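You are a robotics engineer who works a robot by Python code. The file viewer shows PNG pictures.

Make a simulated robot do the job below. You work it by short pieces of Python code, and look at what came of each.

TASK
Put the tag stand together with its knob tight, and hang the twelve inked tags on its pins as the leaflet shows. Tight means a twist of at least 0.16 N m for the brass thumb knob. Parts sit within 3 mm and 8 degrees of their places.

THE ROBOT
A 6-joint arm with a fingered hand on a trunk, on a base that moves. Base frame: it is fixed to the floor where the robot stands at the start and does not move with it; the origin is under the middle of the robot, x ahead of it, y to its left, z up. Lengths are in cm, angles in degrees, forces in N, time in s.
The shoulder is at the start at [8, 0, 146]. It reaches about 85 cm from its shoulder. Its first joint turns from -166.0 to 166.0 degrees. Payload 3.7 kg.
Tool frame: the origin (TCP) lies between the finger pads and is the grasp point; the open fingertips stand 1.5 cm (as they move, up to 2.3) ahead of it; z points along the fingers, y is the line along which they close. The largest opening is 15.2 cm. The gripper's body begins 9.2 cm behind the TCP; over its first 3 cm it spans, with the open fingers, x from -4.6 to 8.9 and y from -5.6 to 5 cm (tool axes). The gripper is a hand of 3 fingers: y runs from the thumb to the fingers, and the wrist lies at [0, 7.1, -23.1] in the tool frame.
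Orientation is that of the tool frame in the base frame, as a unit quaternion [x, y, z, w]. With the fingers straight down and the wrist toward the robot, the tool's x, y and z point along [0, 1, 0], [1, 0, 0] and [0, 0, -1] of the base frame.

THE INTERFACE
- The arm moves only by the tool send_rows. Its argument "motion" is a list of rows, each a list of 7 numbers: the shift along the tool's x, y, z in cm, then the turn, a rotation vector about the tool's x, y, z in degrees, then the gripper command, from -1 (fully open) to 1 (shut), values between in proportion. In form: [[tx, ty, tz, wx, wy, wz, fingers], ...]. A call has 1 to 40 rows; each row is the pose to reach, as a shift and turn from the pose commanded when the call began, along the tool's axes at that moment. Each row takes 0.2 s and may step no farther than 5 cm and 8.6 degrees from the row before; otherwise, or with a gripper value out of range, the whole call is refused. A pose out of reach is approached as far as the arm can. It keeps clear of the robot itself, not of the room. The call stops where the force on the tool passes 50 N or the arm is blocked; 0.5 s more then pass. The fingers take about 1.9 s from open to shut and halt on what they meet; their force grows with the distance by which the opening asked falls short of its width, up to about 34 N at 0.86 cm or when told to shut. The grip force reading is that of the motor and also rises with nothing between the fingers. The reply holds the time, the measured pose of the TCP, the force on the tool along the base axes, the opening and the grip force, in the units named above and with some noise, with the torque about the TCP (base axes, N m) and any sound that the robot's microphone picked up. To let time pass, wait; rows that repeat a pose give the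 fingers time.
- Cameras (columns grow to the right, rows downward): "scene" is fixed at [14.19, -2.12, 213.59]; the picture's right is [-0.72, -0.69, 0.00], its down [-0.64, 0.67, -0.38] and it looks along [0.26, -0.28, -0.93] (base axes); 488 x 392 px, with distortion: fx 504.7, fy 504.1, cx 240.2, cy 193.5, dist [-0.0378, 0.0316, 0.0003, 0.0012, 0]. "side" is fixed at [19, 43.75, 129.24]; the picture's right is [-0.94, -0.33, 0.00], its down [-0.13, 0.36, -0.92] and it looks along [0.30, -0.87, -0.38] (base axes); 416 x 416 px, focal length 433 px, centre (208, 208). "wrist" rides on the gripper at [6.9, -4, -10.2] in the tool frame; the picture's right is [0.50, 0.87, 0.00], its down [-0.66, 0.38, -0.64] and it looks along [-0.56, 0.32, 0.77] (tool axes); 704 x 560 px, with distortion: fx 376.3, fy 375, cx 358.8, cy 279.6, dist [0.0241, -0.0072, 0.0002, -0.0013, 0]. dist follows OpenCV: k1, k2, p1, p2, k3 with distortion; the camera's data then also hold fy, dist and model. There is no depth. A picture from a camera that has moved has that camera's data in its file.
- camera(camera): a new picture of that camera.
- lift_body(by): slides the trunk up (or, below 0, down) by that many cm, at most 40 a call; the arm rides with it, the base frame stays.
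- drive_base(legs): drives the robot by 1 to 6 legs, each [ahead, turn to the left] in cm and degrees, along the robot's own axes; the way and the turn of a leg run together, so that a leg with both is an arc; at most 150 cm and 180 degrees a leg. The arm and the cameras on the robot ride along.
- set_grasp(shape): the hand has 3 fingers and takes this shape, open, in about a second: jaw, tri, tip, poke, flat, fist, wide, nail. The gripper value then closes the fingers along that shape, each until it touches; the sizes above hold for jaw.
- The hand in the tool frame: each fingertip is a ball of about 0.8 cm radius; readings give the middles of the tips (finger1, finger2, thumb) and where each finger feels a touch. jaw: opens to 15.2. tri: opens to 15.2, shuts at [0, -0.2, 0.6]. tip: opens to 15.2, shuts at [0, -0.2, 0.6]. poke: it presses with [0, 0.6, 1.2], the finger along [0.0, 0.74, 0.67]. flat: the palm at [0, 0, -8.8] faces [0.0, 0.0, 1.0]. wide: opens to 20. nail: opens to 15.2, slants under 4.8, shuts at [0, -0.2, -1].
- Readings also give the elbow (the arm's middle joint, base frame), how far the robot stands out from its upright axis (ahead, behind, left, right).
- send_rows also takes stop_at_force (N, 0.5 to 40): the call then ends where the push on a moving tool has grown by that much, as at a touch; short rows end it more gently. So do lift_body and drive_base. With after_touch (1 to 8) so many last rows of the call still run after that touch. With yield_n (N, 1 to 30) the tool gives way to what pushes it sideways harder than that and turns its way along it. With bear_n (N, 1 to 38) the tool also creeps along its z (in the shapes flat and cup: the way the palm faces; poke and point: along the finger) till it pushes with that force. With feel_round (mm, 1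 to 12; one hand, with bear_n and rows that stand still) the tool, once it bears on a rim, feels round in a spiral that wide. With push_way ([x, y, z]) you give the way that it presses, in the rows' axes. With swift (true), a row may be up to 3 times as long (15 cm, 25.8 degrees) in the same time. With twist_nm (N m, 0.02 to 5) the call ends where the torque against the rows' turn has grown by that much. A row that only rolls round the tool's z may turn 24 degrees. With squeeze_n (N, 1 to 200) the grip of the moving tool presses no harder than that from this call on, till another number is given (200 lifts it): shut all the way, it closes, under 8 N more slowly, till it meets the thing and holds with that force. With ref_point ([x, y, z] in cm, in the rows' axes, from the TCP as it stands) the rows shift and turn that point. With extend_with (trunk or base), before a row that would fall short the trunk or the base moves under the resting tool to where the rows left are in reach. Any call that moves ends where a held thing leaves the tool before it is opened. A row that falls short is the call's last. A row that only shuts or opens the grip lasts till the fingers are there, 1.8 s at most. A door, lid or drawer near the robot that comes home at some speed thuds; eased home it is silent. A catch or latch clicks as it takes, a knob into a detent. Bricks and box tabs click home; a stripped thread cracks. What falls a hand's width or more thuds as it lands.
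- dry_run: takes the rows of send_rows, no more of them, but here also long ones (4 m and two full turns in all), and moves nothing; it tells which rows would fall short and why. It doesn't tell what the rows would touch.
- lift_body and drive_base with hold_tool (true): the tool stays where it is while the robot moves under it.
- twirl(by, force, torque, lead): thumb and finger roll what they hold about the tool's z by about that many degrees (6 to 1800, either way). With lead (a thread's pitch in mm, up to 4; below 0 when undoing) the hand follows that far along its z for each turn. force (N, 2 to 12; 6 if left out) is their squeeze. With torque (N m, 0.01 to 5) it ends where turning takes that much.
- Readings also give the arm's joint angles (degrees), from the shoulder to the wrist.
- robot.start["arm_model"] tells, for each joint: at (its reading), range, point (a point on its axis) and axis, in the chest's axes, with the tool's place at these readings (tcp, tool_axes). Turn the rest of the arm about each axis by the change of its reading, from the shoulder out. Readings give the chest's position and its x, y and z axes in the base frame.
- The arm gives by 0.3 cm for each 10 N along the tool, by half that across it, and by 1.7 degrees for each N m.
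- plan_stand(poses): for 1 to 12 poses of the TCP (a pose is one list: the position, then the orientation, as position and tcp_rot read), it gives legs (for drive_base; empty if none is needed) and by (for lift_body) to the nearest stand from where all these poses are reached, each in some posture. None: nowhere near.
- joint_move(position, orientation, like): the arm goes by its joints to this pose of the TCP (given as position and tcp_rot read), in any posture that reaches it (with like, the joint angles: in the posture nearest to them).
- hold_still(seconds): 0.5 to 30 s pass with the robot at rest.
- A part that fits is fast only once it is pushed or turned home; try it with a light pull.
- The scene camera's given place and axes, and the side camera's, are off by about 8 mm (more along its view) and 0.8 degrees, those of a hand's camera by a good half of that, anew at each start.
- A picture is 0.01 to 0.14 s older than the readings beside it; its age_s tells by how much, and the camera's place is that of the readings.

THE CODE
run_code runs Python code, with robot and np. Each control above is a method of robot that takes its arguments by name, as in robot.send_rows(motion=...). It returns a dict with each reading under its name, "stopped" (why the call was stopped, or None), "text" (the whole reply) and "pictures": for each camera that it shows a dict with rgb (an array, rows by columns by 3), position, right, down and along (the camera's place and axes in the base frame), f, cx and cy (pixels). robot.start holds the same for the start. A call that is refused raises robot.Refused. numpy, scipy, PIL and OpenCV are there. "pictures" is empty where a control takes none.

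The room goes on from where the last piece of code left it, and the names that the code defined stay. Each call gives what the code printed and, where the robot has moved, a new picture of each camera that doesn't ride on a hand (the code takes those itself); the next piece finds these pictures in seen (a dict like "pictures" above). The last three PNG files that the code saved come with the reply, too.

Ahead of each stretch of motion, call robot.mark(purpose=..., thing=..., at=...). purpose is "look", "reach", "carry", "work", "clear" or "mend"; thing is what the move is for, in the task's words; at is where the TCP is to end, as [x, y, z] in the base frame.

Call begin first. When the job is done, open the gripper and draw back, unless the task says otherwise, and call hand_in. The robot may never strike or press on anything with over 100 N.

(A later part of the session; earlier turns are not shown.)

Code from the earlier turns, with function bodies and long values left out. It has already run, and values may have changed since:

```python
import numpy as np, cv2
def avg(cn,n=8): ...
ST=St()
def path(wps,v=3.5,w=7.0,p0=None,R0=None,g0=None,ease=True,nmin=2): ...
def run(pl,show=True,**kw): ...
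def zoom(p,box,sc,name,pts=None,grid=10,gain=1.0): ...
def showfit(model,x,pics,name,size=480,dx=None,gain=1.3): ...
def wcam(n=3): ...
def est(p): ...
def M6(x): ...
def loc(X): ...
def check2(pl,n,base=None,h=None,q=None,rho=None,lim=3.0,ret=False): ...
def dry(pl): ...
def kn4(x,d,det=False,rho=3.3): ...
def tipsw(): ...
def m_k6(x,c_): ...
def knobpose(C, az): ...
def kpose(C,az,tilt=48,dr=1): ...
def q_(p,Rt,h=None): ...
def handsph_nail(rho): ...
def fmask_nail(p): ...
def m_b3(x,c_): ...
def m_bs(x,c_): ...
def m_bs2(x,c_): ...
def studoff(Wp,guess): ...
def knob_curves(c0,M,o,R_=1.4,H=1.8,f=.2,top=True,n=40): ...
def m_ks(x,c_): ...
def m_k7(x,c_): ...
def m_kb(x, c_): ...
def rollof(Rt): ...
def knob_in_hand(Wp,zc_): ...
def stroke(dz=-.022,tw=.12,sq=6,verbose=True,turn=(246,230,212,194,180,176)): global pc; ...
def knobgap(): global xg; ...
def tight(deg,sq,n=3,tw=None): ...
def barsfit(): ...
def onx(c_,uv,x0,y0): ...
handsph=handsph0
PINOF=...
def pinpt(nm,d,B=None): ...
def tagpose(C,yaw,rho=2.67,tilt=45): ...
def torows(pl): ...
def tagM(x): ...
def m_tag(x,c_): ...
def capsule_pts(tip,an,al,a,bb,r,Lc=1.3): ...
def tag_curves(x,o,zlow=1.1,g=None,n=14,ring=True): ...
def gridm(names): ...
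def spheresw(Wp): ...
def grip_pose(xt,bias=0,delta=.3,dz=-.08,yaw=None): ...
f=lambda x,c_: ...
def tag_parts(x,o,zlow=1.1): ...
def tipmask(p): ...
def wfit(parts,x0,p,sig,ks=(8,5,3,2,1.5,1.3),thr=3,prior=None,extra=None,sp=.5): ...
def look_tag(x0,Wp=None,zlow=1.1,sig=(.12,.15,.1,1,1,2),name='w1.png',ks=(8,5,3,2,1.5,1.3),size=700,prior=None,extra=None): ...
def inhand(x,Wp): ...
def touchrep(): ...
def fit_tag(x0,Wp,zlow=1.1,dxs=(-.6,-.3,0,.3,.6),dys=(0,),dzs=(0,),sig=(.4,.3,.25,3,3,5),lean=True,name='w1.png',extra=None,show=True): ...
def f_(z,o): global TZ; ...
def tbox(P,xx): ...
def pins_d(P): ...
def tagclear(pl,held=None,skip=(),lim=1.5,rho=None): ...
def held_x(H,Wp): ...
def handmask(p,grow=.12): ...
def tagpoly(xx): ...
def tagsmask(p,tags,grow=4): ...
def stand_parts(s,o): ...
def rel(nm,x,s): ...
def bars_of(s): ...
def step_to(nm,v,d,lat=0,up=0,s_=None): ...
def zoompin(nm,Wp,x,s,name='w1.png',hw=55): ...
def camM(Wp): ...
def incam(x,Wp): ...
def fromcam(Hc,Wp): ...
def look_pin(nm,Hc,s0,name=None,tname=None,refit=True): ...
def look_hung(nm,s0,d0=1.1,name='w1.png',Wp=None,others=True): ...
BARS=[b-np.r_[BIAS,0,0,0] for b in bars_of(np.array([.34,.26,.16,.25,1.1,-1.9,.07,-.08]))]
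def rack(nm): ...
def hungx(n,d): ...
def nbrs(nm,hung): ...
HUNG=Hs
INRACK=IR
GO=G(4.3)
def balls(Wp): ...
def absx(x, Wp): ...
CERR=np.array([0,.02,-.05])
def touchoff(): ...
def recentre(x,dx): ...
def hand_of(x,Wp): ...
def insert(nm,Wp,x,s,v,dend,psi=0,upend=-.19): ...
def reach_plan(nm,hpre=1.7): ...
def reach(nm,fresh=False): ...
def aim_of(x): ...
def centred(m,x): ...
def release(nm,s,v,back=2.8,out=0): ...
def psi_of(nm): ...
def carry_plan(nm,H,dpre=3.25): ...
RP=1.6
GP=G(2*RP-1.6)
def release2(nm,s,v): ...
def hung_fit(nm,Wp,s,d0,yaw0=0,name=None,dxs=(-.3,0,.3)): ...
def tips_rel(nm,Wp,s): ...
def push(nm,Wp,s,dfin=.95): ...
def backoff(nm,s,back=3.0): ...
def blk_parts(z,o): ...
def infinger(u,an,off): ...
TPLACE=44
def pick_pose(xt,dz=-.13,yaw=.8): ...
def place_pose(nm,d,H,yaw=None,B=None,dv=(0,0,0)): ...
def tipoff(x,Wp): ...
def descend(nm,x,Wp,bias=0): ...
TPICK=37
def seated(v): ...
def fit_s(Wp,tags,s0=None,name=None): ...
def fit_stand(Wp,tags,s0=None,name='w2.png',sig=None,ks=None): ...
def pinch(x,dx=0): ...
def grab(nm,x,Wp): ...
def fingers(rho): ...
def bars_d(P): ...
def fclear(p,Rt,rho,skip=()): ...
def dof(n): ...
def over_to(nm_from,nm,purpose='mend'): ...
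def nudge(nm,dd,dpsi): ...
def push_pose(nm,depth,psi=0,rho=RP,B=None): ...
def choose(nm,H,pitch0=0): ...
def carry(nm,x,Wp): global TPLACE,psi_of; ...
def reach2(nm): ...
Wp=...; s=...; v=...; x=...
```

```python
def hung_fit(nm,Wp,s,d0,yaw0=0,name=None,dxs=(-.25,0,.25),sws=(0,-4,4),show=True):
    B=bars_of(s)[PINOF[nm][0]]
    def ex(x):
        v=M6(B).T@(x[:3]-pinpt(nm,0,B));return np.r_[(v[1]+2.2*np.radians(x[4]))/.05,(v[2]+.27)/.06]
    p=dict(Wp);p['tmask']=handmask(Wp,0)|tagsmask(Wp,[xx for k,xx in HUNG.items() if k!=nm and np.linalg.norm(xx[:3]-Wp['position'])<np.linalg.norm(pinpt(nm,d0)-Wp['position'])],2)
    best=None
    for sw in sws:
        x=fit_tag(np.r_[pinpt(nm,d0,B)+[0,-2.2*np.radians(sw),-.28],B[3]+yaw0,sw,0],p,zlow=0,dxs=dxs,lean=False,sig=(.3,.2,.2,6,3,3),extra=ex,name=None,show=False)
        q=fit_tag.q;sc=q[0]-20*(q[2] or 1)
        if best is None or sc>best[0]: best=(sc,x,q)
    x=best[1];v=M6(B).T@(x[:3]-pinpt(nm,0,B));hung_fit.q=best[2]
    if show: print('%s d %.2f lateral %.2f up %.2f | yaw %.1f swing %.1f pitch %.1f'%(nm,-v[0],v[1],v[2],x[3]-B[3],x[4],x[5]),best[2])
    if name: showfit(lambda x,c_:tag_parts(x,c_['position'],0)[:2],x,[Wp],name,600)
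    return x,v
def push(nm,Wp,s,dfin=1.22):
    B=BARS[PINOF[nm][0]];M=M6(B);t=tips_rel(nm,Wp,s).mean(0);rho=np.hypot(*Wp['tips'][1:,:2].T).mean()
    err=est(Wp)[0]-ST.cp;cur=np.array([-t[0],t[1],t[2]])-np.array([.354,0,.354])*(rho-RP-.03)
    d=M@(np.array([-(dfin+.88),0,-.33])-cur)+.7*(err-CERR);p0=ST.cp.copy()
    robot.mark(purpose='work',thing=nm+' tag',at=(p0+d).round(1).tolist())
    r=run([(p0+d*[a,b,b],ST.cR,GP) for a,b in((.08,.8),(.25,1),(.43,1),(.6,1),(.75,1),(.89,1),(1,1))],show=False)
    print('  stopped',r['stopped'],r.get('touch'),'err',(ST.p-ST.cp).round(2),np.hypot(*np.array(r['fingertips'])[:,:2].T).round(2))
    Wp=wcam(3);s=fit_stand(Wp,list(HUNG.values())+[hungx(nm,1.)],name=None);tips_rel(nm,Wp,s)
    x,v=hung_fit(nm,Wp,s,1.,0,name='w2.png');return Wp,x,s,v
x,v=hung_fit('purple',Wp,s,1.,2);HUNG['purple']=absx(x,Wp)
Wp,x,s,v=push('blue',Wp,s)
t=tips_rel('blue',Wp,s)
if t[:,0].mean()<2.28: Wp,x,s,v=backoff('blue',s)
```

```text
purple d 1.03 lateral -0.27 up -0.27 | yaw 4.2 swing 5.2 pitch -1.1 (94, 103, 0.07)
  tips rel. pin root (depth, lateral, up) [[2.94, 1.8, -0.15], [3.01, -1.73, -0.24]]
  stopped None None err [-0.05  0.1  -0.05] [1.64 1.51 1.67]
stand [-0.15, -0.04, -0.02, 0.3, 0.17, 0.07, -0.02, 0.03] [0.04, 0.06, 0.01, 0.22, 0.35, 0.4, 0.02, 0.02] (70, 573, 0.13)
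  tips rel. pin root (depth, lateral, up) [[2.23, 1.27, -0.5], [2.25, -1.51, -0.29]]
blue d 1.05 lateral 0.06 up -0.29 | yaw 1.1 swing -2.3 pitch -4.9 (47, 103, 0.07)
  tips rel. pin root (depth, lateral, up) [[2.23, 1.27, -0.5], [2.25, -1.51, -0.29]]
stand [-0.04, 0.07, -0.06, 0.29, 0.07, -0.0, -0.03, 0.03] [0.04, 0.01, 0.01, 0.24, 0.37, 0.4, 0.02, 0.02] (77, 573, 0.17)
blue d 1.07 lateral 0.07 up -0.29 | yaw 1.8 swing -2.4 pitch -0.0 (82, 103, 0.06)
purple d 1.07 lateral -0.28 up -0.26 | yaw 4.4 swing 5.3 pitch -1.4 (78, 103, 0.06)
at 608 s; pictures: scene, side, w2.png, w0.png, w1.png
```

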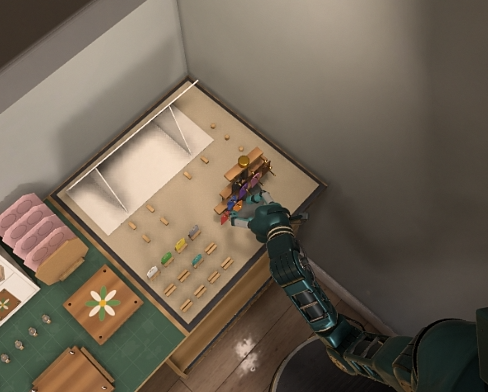

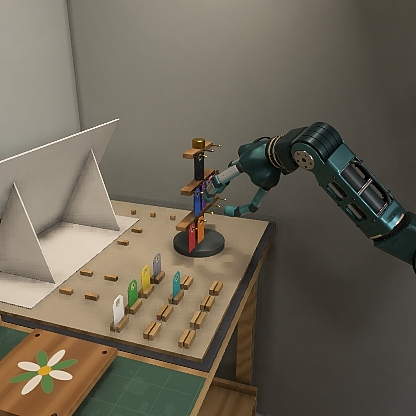

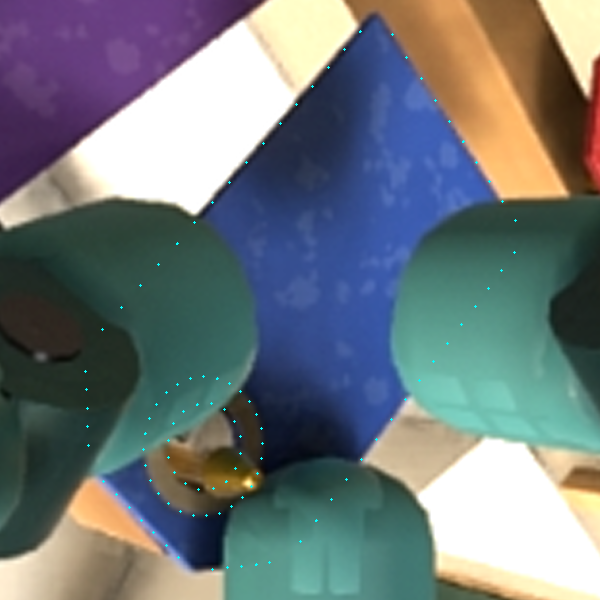

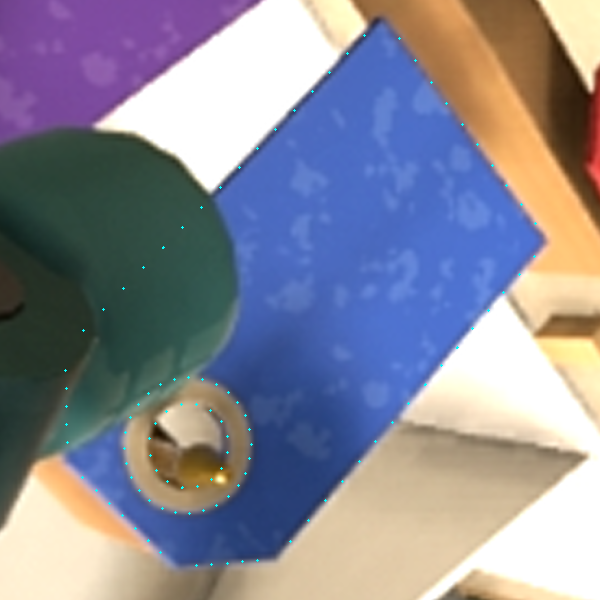

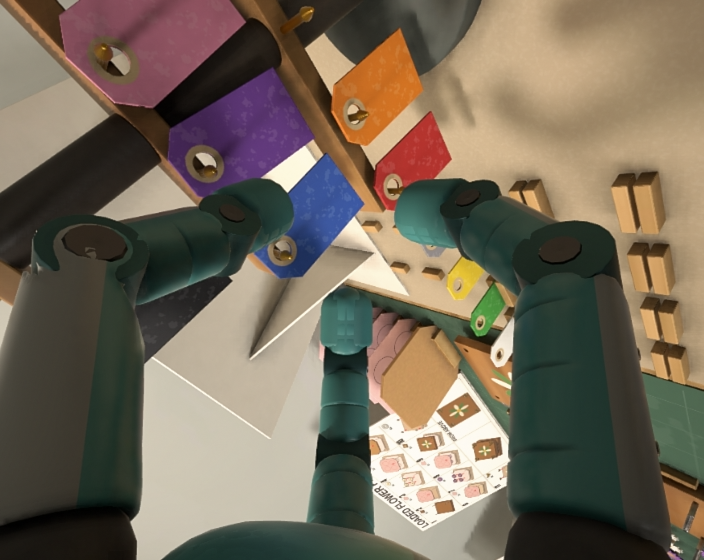

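```python
def choose(nm,H,pitch0=0):
    nb=nbrs(nm,HUNG);sg=sum(b for a,b in nb);B=BARS[PINOF[nm][0]];best=None
    for tilt in(38,40,42,44,46):
        for psi in ([sg*a for a in(5,7,9,11,13)] if sg else ([-3,0,3] if nb else [0])):
            d=1.68 if nb else 1.55;Rt=tagpose([0,0,0],B[3]+psi,tilt=tilt)[1];p=pinpt(nm,d)+[0,0,-.19]-Rt@H[0]
            c=fclear(p-[.06,0,0],Rt,2.88);c2={k:v for k,v in c.items() if k!='pins'};m=min([.6]+list(c2.values()))
            up=min([.6]+[v for k,v in c2.items() if k in PINOF and PINOF[k][0]!=PINOF[nm][0]])
            sc=min(m,.25)+.5*min(up,.25)-.012*abs(tilt-TPICK-pitch0)-.006*abs(psi)
            if best is None or sc>best[0]: best=(sc,tilt,psi,c)
    print('  choose',best[1:]);return best[1],best[2]
Wp,x=reach2('teal')
if np.abs((x-rack('teal'))[:3]).max()<.5 and fit_tag.q[0]>70:
    Wp,x,m,ok=grab('teal',x,Wp)
    if ok:
        out=carry('teal',x,Wp)
        if out: Wp,x,s,v=out
```

```text
10 rows; qmin [ -28.    9.    0.  101.  -53.  -81. -113.] qmax [ -6.  17.   0. 125. -39. -71. -92.] end [-28.  14.   0. 101. -53. -75. -92.] 
   {'tags': (-3.1, 30, 9)}
{'hand-rteal': (0.26, 32, 9)}
  stopped None err [ 0.11 -0.21  0.07]
tag [46.96, -19.43, 86.02, 0.72, -0.35, -1.81] [0.08, 0.05, 0.05, 0.68, 0.54, 0.82] (90, 93, 0.14)
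pinch centre rel. hole when closed [0.27 0.06 1.43] rho 2.96 each [[0.4, 2.63, 1.52], [0.35, -2.51, 1.5]]
  vs rack [-0.15 -0.01  0.12 -0.08 -0.35 -1.81]
1 rows; qmin [-28.  13.   0.  98. -54. -73. -89.] qmax [-28.  13.   0.  98. -54. -73. -89.] end [-28.  13.   0.  98. -54. -73. -89.] 
   {'table': (1.4, 30, 0), 'tags': (-3.3, 30, 0)}
{}
  stopped None err [ 0.12 -0.04  0.1 ] F [-0.6, -0.4, -0.1] None
tag [46.87, -19.55, 85.9, 0.76, -0.05, -1.99] [0.08, 0.05, 0.04, 0.73, 0.66, 0.95] (87, 93, 0.1)
pinch centre rel. hole when closed [-0.06 -0.04 -0.1 ] rho 2.96 each [[0.08, 2.54, -0.02], [0.03, -2.61, -0.02]]
touch-tip (world) [(1, [0.05, -0.66, 0.08]), (2, [-0.01, 0.61, -0.01])] rho [2.57 2.68 2.68] F 2.3
tag [46.78, -19.7, 85.91, 0.79, 0.56, -3.57] [0.08, 0.05, 0.04, 0.86, 0.65, 0.93] (82, 93, 0.1)
pinch centre rel. hole when closed [-0.02  0.09 -0.  ] rho 2.68 each [[-0.05, 2.4, -0.04], [-0.0, -2.23, 0.02]]
  grip ok True
  choose (38, 0, {'bar': 0.51, 'pins': 0.11, 'pink': 0.42, 'brown': 0.33})
20 rows; qmin [ -27.    7.    0.   99.  -54.  -81. -131.] qmax [ 21.  16.   0. 121. -14. -54. -89.] end [  20.   15.    0.  103.  -16.  -54. -129.] 
   {'tags': (-3.8, 30, 1), 'bars': (-0.1, 39, 19)}
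{'hand-pins': (0.9, 22, 17), 'tag-pins': (0.55, 17, 17)}
  stopped None err [ 0.24  0.07 -0.12]
touch-tip (world) [(1, [0.08, -0.74, -0.01]), (2, [0.05, 0.64, 0.07])] rho [2.57 2.68 2.68] F 2.1
tag [46.29, -49.95, 89.58, -1.65, 0.84, -4.24] [0.08, 0.04, 0.04, 0.59, 0.4, 0.45] (89, 103, 0.1)
  moved in hand [ 0.02  0.   -0.01  0.52  0.16  0.35]
stand [-0.09, 0.05, -0.04, 0.23, -0.01, 0.0, -0.03, 0.02] [0.05, 0.03, 0.01, 0.19, 0.4, 0.4, 0.02, 0.03] (83, 573, 0.11)
teal d 3.08  lateral -0.01  up -0.11  yaw 0.4
at 617 s; pictures: scene, side, w2.png, w1.png
```

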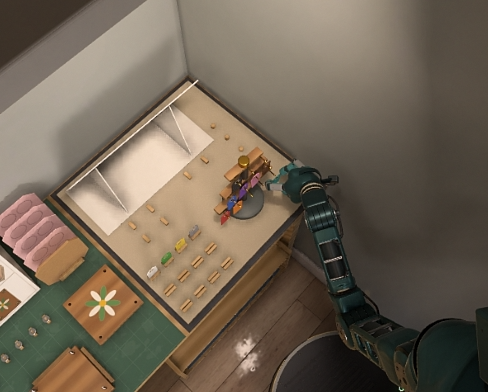

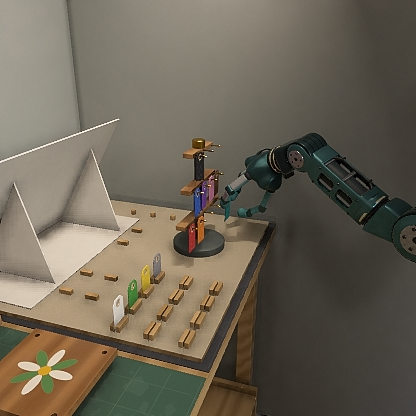

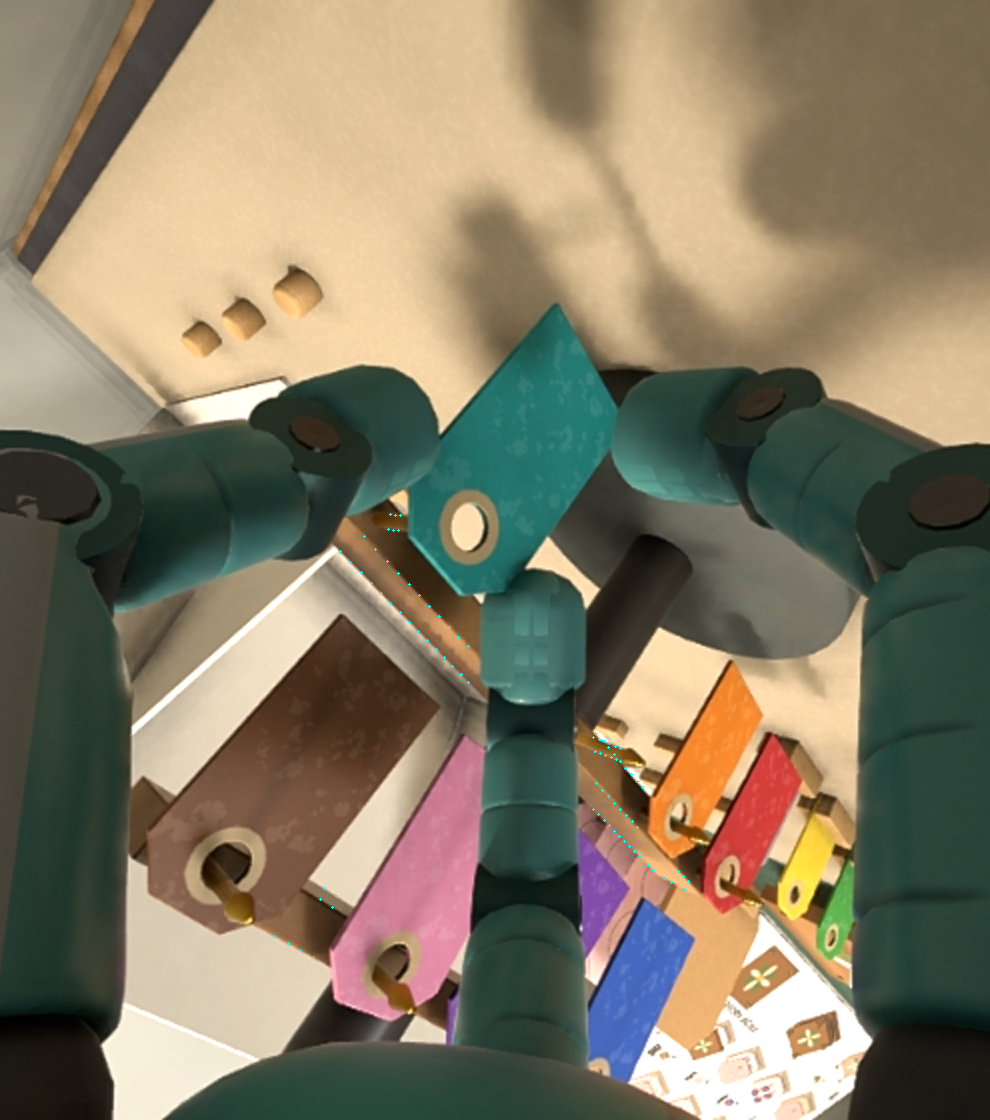

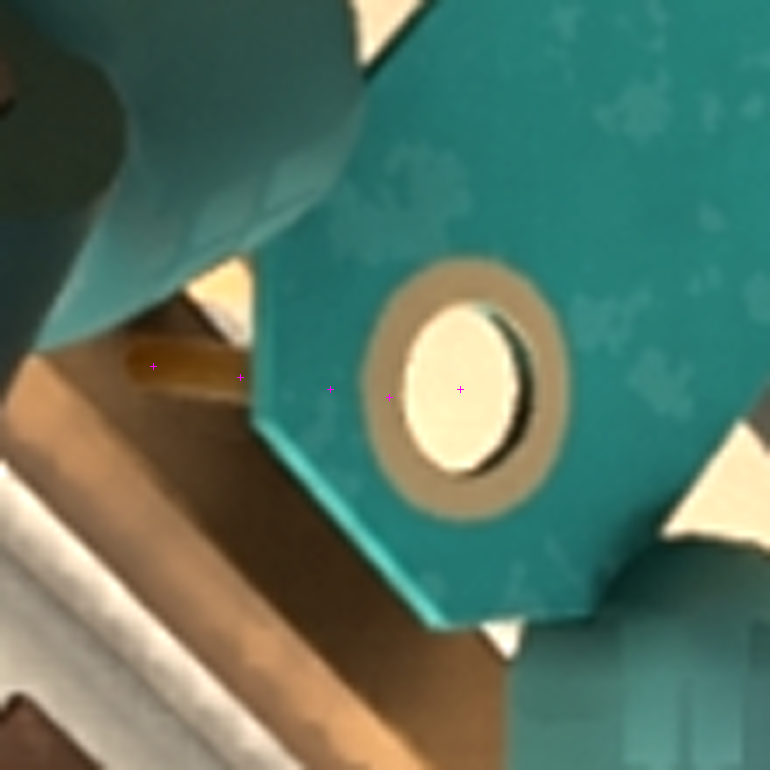

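```python
for n in('brown','pink'):
    xx,vv=hung_fit(n,Wp,s,dof(n),0);HUNG[n]=absx(xx,Wp)
Wp,x,s,v=insert('teal',Wp,x,s,v,1.55)
if seated(v):
    zoompin('teal',Wp,x,s,'w2.png');Wp,s=release2('teal',s,v);x,v=hung_fit('teal',Wp,s,1.5,0,name='w0.png')
```

```text
brown d 0.67 lateral -0.08 up -0.26 | yaw 3.7 swing 1.1 pitch -0.2 (50, 103, 0.05)
pink d 0.96 lateral 0.18 up -0.27 | yaw 0.9 swing -4.9 pitch -2.0 (72, 103, 0.14)
  stopped None err [0.17 0.07 0.15] F [-0.9, 0.1, 0.5]
touch-tip (world) [(1, [0.08, -0.66, -0.01]), (2, [0.14, 0.69, -0.03])] rho [2.57 2.68 2.68] F 1.7
  tag moved in hand [-0.0, -0.0, 0.0, -0.09, -0.02, 0.01] (85, 103, 0.12)
stand [0.02, 0.02, -0.01, 0.27, -0.0, 0.0, -0.03, 0.02] [0.05, 0.06, 0.01, 0.17, 0.39, 0.4, 0.02, 0.03] (96, 573, 0.17)
teal d 1.49  lateral 0.05  up -0.17  yaw 0.2
  stopped None None err [0.09 0.02 0.07] [1.94 1.81 1.71]
stand [-0.05, -0.02, -0.01, 0.23, -0.02, 0.0, -0.03, 0.02] [0.06, 0.07, 0.01, 0.25, 0.39, 0.4, 0.02, 0.03] (77, 573, 0.18)
  tips rel. pin root (depth, lateral, up) [[3.17, 1.41, -0.18], [3.27, -1.59, -0.23]]
teal d 1.84 lateral 0.02 up -0.21 | yaw -0.4 swing -0.3 pitch 0.6 (49, 103, 0.08)
at 621 s; pictures: scene, side, w2.png, w1.png, w0.png
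```

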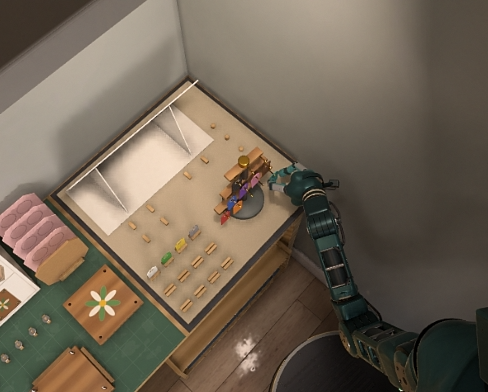

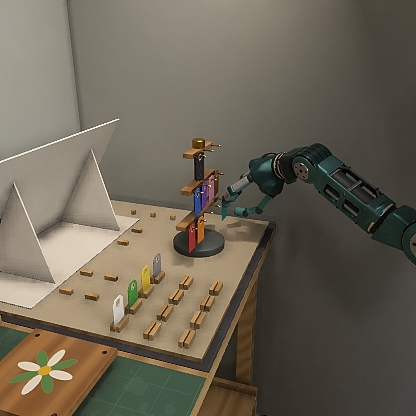

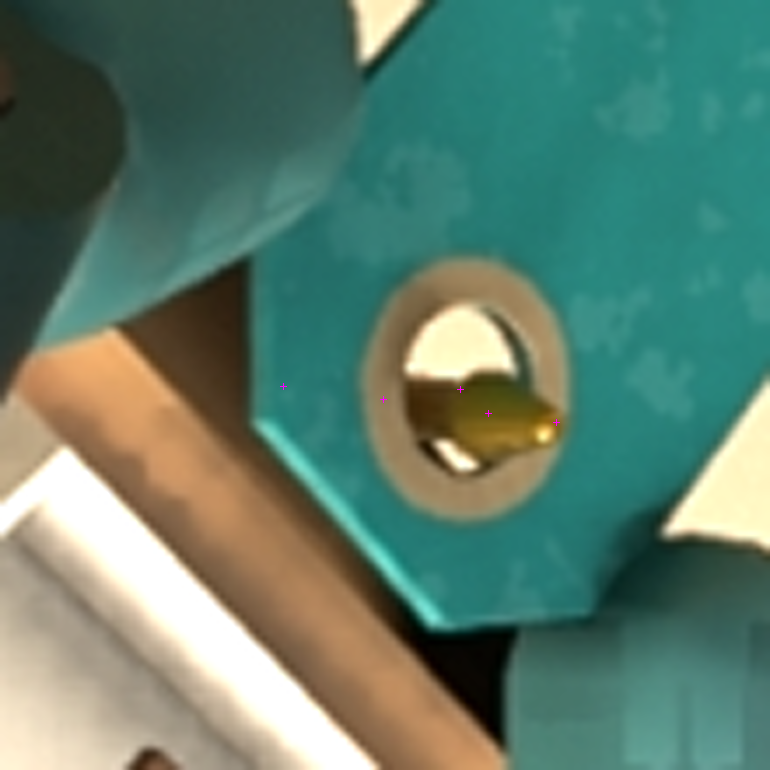

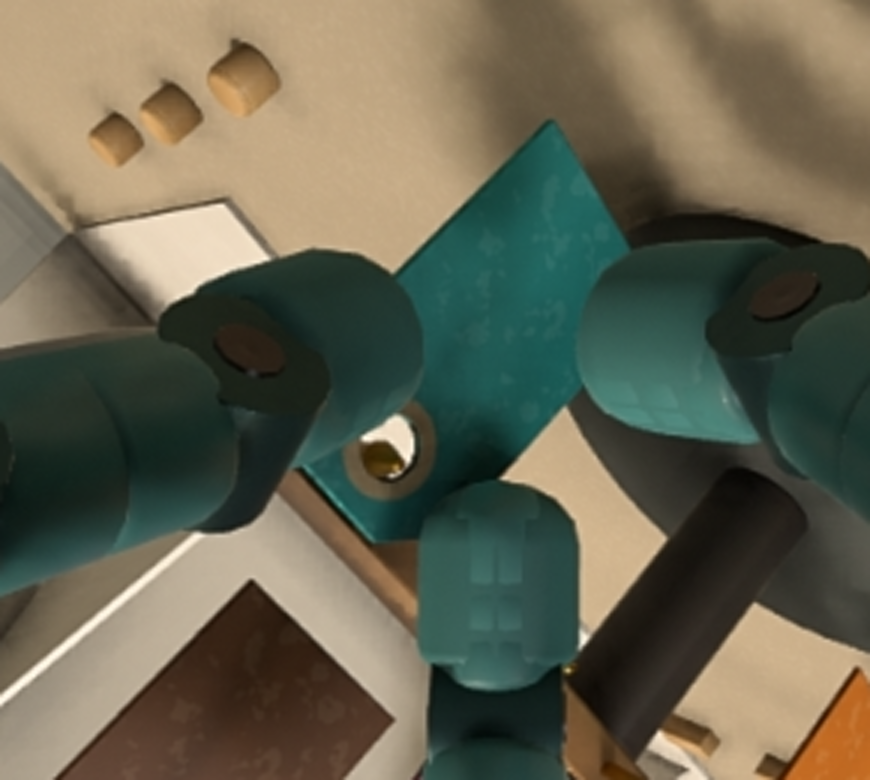

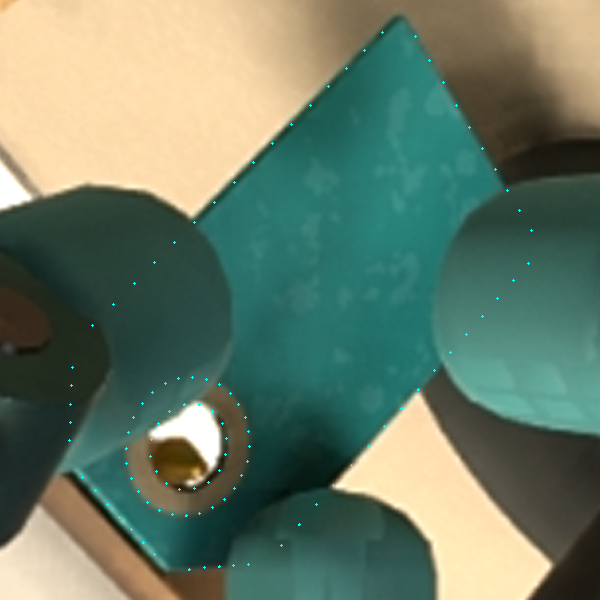

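```python
zoompin('teal',Wp,x,s,'w0.png',hw=45)
Sd=avg('side',4);zoom(Sd,(190,170,270,235),11,'w1.png',gain=1.6)
for d0 in (1.8,2.1,2.4): hung_fit('teal',Wp,s,d0,0,dxs=(0,),sws=(0,))
xx=wfit(lambda x,o:tag_parts(x,o,0),x,dict(Wp,tmask=handmask(Wp,0)),(.4,.4,.4,6,3,3),(3,2,1.5,1.3));print(xx.round(2),wfit.q);rel('teal',xx,s)
```

```text
teal d 1.83 lateral 0.03 up -0.22 | yaw -0.4 swing -0.5 pitch 0.7 (49, 103, 0.11)
teal d 1.86 lateral 0.01 up -0.21 | yaw -0.6 swing -0.4 pitch 0.5 (49, 103, 0.1)
teal d 1.88 lateral 0.00 up -0.20 | yaw -0.6 swing -0.3 pitch 0.3 (49, 103, 0.1)
[ 47.49 -50.07  89.54  -2.57  -0.25   0.14] (49, 103, 0.11)
teal d 1.91  lateral -0.02  up -0.19  yaw -0.5
at 621 s; pictures: w0.png, w1.png
```

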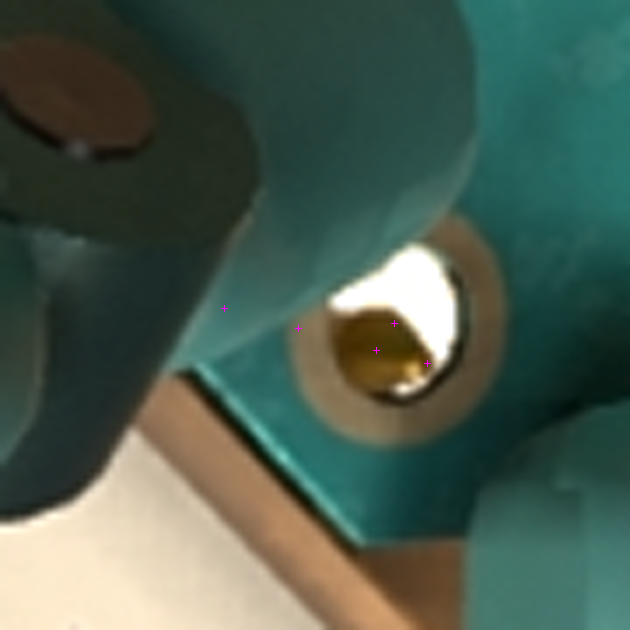

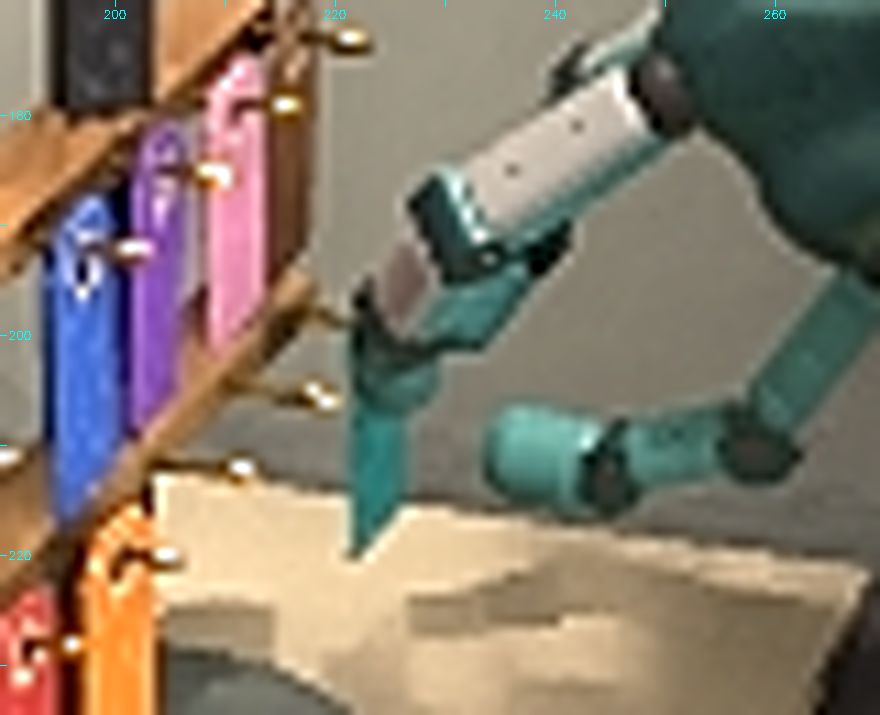

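```python
Wp,x,s,v=push('teal',Wp,s,dfin=1.12)
t=tips_rel('teal',Wp,s)
if t[:,0].mean()<2.08: Wp,x,s,v=backoff('teal',s)
```

```text
tips rel. pin root (depth, lateral, up) [[3.17, 1.41, -0.18], [3.27, -1.59, -0.23]]
  stopped None None err [ 0.02  0.06 -0.15] [1.62 1.61 1.62]
stand [-0.07, 0.04, -0.01, 0.37, 0.02, 0.0, -0.03, 0.02] [0.05, 0.07, 0.01, 0.24, 0.39, 0.4, 0.02, 0.03] (83, 573, 0.16)
  tips rel. pin root (depth, lateral, up) [[1.91, 1.43, -0.44], [2.02, -1.36, -0.53]]
teal d 0.86 lateral 0.04 up -0.27 | yaw 1.1 swing -0.9 pitch -0.6 (44, 103, 0.11)
  tips rel. pin root (depth, lateral, up) [[1.91, 1.43, -0.44], [2.02, -1.36, -0.53]]
stand [-0.06, -0.0, 0.03, 0.37, -0.07, 0.04, -0.04, 0.0] [0.05, 0.08, 0.01, 0.25, 0.39, 0.35, 0.02, 0.02] (70, 573, 0.12)
teal d 0.82 lateral 0.01 up -0.28 | yaw 1.0 swing -0.7 pitch -0.0 (70, 103, 0.14)
at 624 s; pictures: scene, side, w2.png, w0.png, w1.png
```

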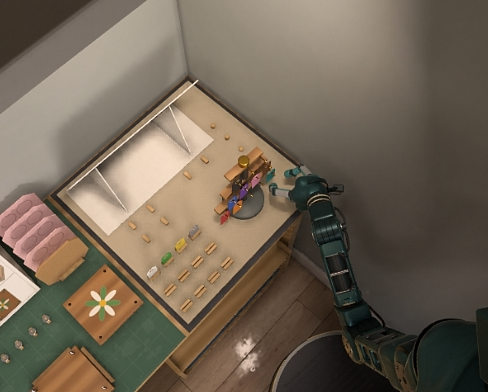

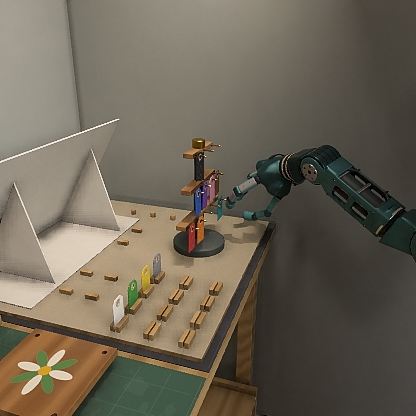

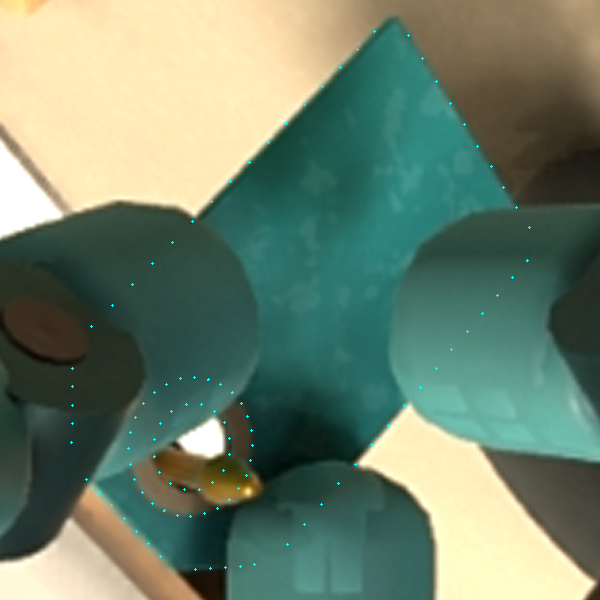

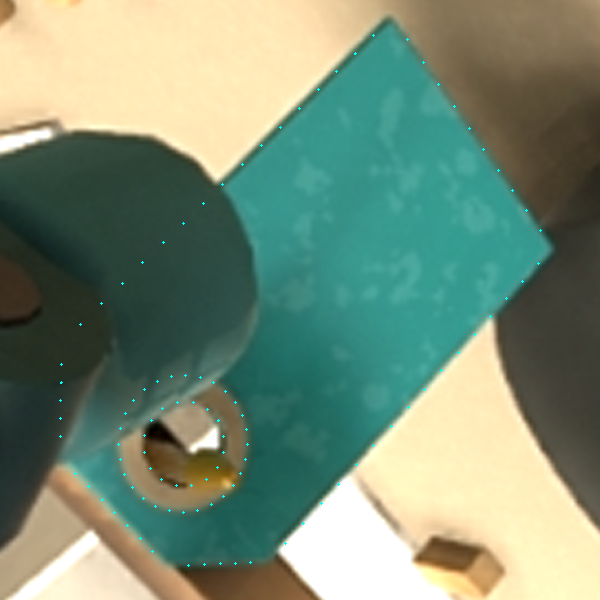

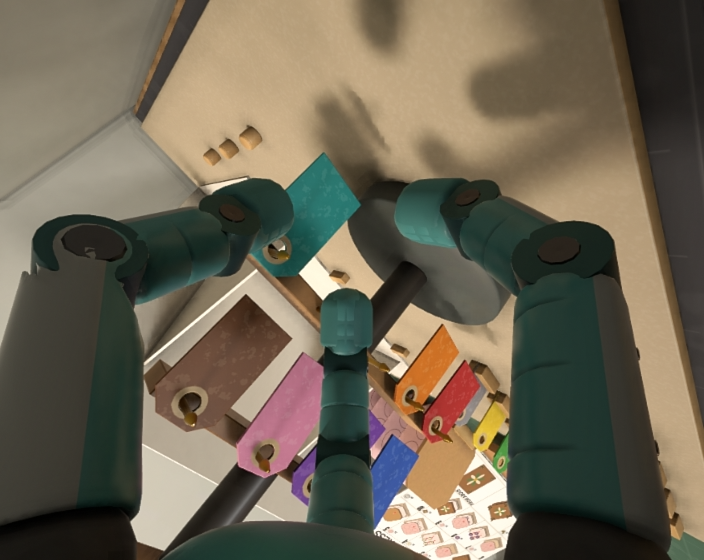

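```python
def pathclear(pl,rho,skip=()):
    w={}
    for i in range(len(pl)):
        for f in (0,.5):
            j=min(i+1,len(pl)-1);p=pl[i][0]*(1-f)+pl[j][0]*f
            F,Rr=fingers(rho);hp_,hr=handsph(rho);P=p+np.vstack([F,hp_[:6]])@pl[i][1].T;Rr=np.r_[Rr,hr[:6]]
            o={'bar':bars_d(P)-Rr,'pins':pins_d(P)-Rr}
            for n,xx in HUNG.items():
                if n not in skip: o[n]=tbox(P,xx)-Rr
            for k,v in o.items():
                if k not in w or v.min()<w[k][0]: w[k]=(round(float(v.min()),2),int(v.argmin()),i)
    print('  stand clearances',{k:v for k,v in w.items() if v[0]<1.6});return w
pl,Pg=reach_plan('grey');print(np.array([a[0] for a in pl]).round(1).tolist())
check2(pl,3,lim=1.5);tagclear(pl);pathclear(pl,3.);pathclear([(Pg,pl[-1][1],GO)],3.);check2([(Pg,pl[-1][1],GO)],3,lim=2)
```

```text
[[43.1, -49.1, 89.9], [42.5, -47.5, 91.0], [42.6, -44.9, 91.5], [42.6, -42.0, 92.0], [42.8, -39.0, 92.3], [42.9, -35.9, 92.6], [43.2, -33.1, 92.8], [43.5, -30.6, 92.9], [43.9, -28.7, 92.9], [46.3, -27.2, 92.9], [49.7, -25.8, 92.7], [51.8, -25.0, 92.5], [51.9, -24.7, 91.0], [51.9, -24.6, 88.4], [51.9, -24.5, 87.1]]
15 rows; qmin [ -18.    7.    0.   89.  -49.  -76. -123.] qmax [ 20.  24.   0. 120. -18. -47. -94.] end [-18.  21.   0.  89. -49. -65. -94.] 
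   {'tags': (-2.6, 29, 14)}
{'hand-ryellow': (0.34, 23, 14), 'hand-rgrey': (0.26, 32, 14), 'hand-hblue': (1.1, 28, 10)}
  stand clearances {'bar': (1.44, 41, 14), 'pins': (1.36, 16, 0), 'blue': (0.64, 43, 9)}
  stand clearances {'bar': (0.67, 43, 0), 'red': (1.32, 44, 0)}
1 rows; qmin [-18.  21.   0.  86. -50. -63. -91.] qmax [-18.  21.   0.  86. -50. -63. -91.] end [-18.  21.   0.  86. -50. -63. -91.] 
   {'table': (1.3, 30, 0), 'tags': (-2.6, 26, 0), 'bars': (0.9, 44, 0)}
at 624 s; pictures: none, as the robot has not moved
```

```python
def reach_plan(nm,hpre=1.7):
    Pg,Rg=pick_pose(INRACK[nm]);Pg=Pg+[-.1,0,0];p0=ST.cp;R0=ST.cR;ztr=Pg[2]+5.5
    A=np.array([min(p0[0]-.9,42.5),p0[1]+2.6,max(p0[2]-1,min(ztr+1,p0[2]+1.8))]);wps=[(A,None,GO)]
    zm=max(ztr+.7,(A[2]*.4+ztr*.6))
    wps.append((np.array([43.3,-28.,zm]),Rg,GO))
    if Pg[1]<-22: wps.append((np.array([47.5,-24.4,(zm+ztr)/2+.2]),Rg,GO))
    wps+=[(np.array([Pg[0]-.3,Pg[1]+(.15 if Pg[1]<-22 else -.4),ztr]),Rg,GO),(Pg+[0,0,hpre],Rg,GO)]
    return path(wps,v=2.8),Pg
def carry_plan(nm,H,dpre=3.25):
    p0=ST.cp.copy();R0=ST.cR;up=[(p0+[0,0,z],R0,ST.g) for z in(.25,.75,1.5)];p1=up[-1][0];B=BARS[PINOF[nm][0]]
    P1,R1=place_pose(nm,dpre,H,yaw=B[3]+psi_of(nm));P1=P1-CERR;P2=P1-M6(B)@[2.3,0,0]
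    zc=(92.6 if len(INRACK) and p0[1]>-22 and any(v[1]<p0[1]-2 for v in INRACK.values()) else 89.6)-(R0@H[0])[2]
    B_=np.array([p0[0]-.6,p0[1]+(.15 if p0[1]<-22 else -.1),zc]);C=P2+[-1.5,2.8,0];wps=[(B_,R0)]
    if P2[2]<zc+1: C[2]=P2[2]+.5
    zz=lambda f:zc+.6+(max(C[2],zc)-zc-.6)*f
    if p0[1]<-22: wps.append((np.array([46.5,-24.3,zz(.3)]),None))
    wps.append((np.array([42.6,-28.5,zz(.6)]),None))
    wps+=[(C,R1),(P2,R1),(P1,R1)]
    pl=path(wps,v=2.6,p0=p1,R0=R0)
    if np.linalg.norm(pl[0][0]-p1)<.7: pl=pl[1:]
    return up+pl
_tagclear=tagclear
def tagclear(pl,held=None,skip=(),lim=1.5,rho=None):
    w=_tagclear(pl,held,skip,lim,rho)
    if len(pl)>3:
        w2=pathclear(pl[:-3],2.75 if held else 3.)
        for k,v in w2.items(): w['p'+k]=(v[0]-.45,)+v[1:]
    return w
out=reach2('grey')
if out:
  Wp,x=out
  if np.abs((x-rack('grey'))[:3]).max()<.5 and fit_tag.q[0]>65:
    Wp,x,m,ok=grab('grey',x,Wp)
    if ok:
        out=carry('grey',x,Wp)
        if out: Wp,x,s,v=out
```

```text
15 rows; qmin [ -19.    6.    0.   89.  -49.  -76. -123.] qmax [ 20.  23.   0. 119. -18. -47. -94.] end [-18.  21.   0.  89. -49. -65. -94.] 
   {'tags': (-2.6, 29, 14)}
{'hand-ryellow': (0.34, 23, 14), 'hand-rgrey': (0.26, 32, 14)}
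  stand clearances {'pins': (1.38, 16, 0)}
  stopped None err [0.09 0.2  0.03]
tag [53.43, -24.5, 85.8, 1.04, -0.11, -0.1] [0.07, 0.05, 0.05, 0.68, 0.52, 0.81] (90, 93, 0.09)
pinch centre rel. hole when closed [-0.06  0.16  1.59] rho 2.96 each [[0.08, 2.7, 1.67], [0.01, -2.39, 1.68]]
tag [53.44, -24.49, 85.79, 0.9, -0.13, 0.02] [0.06, 0.04, 0.04, 0.36, 0.31, 0.35] (89, 93, 0.1)
  vs rack [ 0.05  0.03 -0.11  0.1  -0.13  0.02]
1 rows; qmin [-18.  21.   0.  86. -50. -63. -91.] qmax [-18.  21.   0.  86. -50. -63. -91.] end [-18.  21.   0.  86. -50. -63. -91.] 
   {'table': (1.2, 30, 0), 'tags': (-2.7, 26, 0), 'bars': (0.8, 44, 0)}
{'hand-hred': (1.43, 27, 0)}
  stopped None err [ 0.26  0.   -0.05] F [0.6, 0.9, -0.8] None
tag [53.59, -24.36, 85.9, 1.06, -0.59, 0.93] [0.08, 0.05, 0.04, 0.75, 0.66, 0.97] (87, 93, 0.07)
tag [53.53, -24.4, 85.93, 0.89, -0.3, 0.08] [0.07, 0.04, 0.03, 0.37, 0.38, 0.36] (85, 93, 0.08)
pinch centre rel. hole when closed [-0.11  0.06 -0.16] rho 2.92 each [[-0.06, 2.6, -0.12], [0.04, -2.48, -0.07]]
touch-tip (world) [(1, [0.02, -0.59, 0.07]), (2, [0.16, 0.62, -0.05])] rho [2.33 2.68 2.63] F 1.6
tag [53.55, -24.47, 85.98, 0.52, 0.56, -0.08] [0.09, 0.05, 0.04, 0.92, 0.65, 0.97] (78, 93, 0.1)
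pinch centre rel. hole when closed [-0.06  0.1  -0.22] rho 2.66 each [[-0.05, 2.39, -0.27], [-0.09, -2.19, -0.2]]
  grip ok True
  choose (38, 11, {'bar': 0.21, 'pins': 0.1, 'black': 0.21})
18 rows; qmin [ -20.   15.    0.   87.  -50.  -90. -138.] qmax [ 11.  26.   0. 134. -13. -63. -92.] end [  10.   26.    0.  124.  -14.  -84. -137.] 
   {'tags': (-2.6, 29, 0), 'bars': (-0.6, 48, 17)}
{'hand-ryellow': (0.42, 23, 0), 'hand-pins': (0.62, 31, 15), 'tag-pins': (0.54, 17, 15)}
  stand clearances {'bar': (1.47, 41, 0)}
  stopped None err [0.16 0.06 0.05]
touch-tip (world) [(1, [0.51, -0.57, -0.13]), (2, [0.08, 0.75, 0.03])] rho [2.33 2.63 2.63] F 2.2
tag [46.87, -40.98, 104.27, 4.74, 0.63, 0.33] [0.07, 0.05, 0.03, 0.69, 0.54, 0.58] (81, 103, 0.14)
  moved in hand [ 0.12  0.06 -0.04 -0.86  0.41  1.18]
stand [0.02, -0.16, -0.09, 0.21, 0.12, 0.96, -0.0, 0.04] [0.03, 0.01, 0.02, 0.14, 0.23, 0.26, 0.02, 0.02] (140, 573, 0.24)
grey d 2.97  lateral 0.24  up 0.14  yaw 8.7
at 635 s; pictures: scene, side, w2.png, w1.png
```

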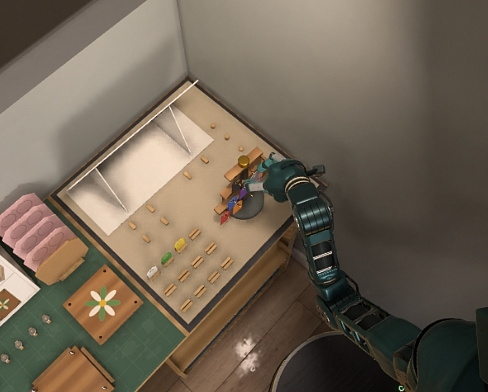

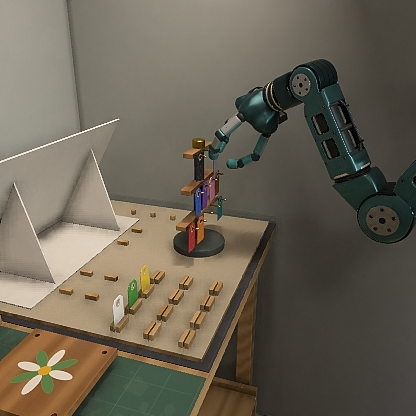

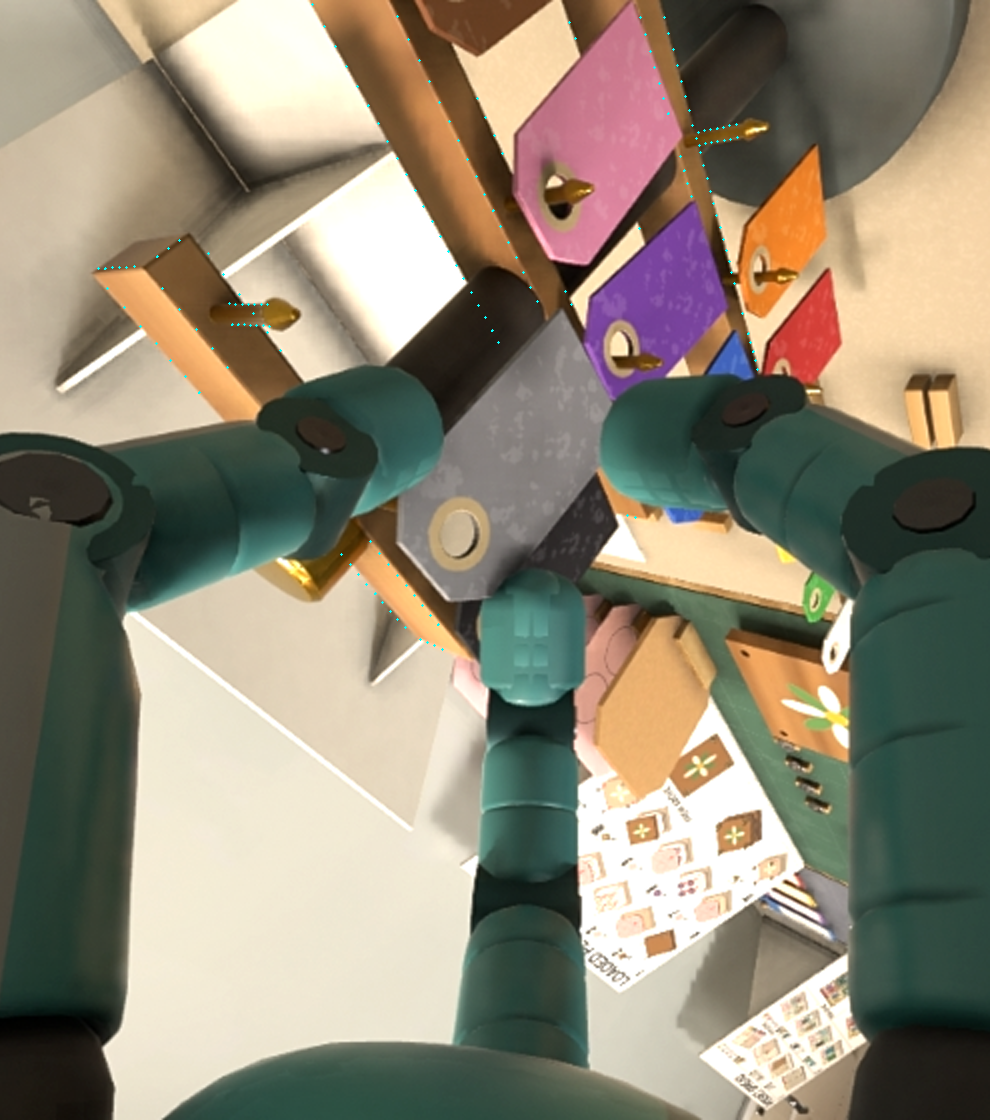

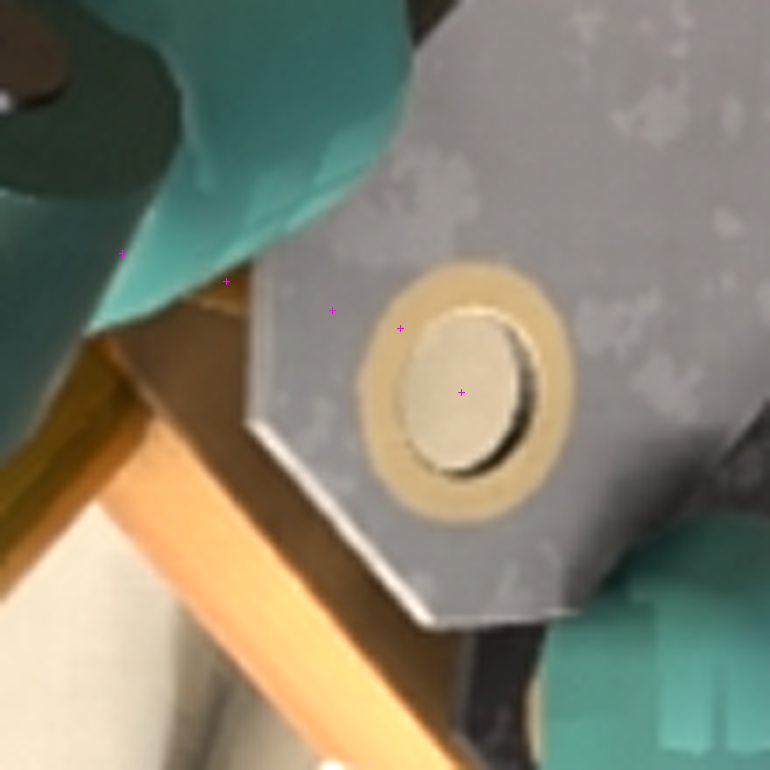

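```python
Wp,x,s,v=insert('grey',Wp,x,s,v,1.6);tipoff(x,Wp)
```

```text
stopped None err [ 0.   -0.24 -0.01] F [-0.1, 0.2, -0.1]
touch-tip (world) [(1, [0.38, -0.57, -0.21]), (2, [0.05, 0.64, -0.0])] rho [2.33 2.63 2.63] F 1.9
  tag moved in hand [0.0, 0.0, 0.0, -0.61, 0.05, -0.46] (78, 103, 0.12)
stand [0.04, 0.1, -0.08, 0.33, 0.35, 0.54, 0.01, 0.01] [0.02, 0.01, 0.02, 0.13, 0.21, 0.26, 0.02, 0.02] (131, 573, 0.23)
grey d 1.64  lateral -0.16  up -0.18  yaw 8.6
pinch centre rel. hole when closed [-0.24  0.   -0.08] rho 2.63 each [[-0.35, 2.25, -0.05], [-0.17, -2.25, -0.15]]
at 636 s; pictures: scene, side, w1.png
```

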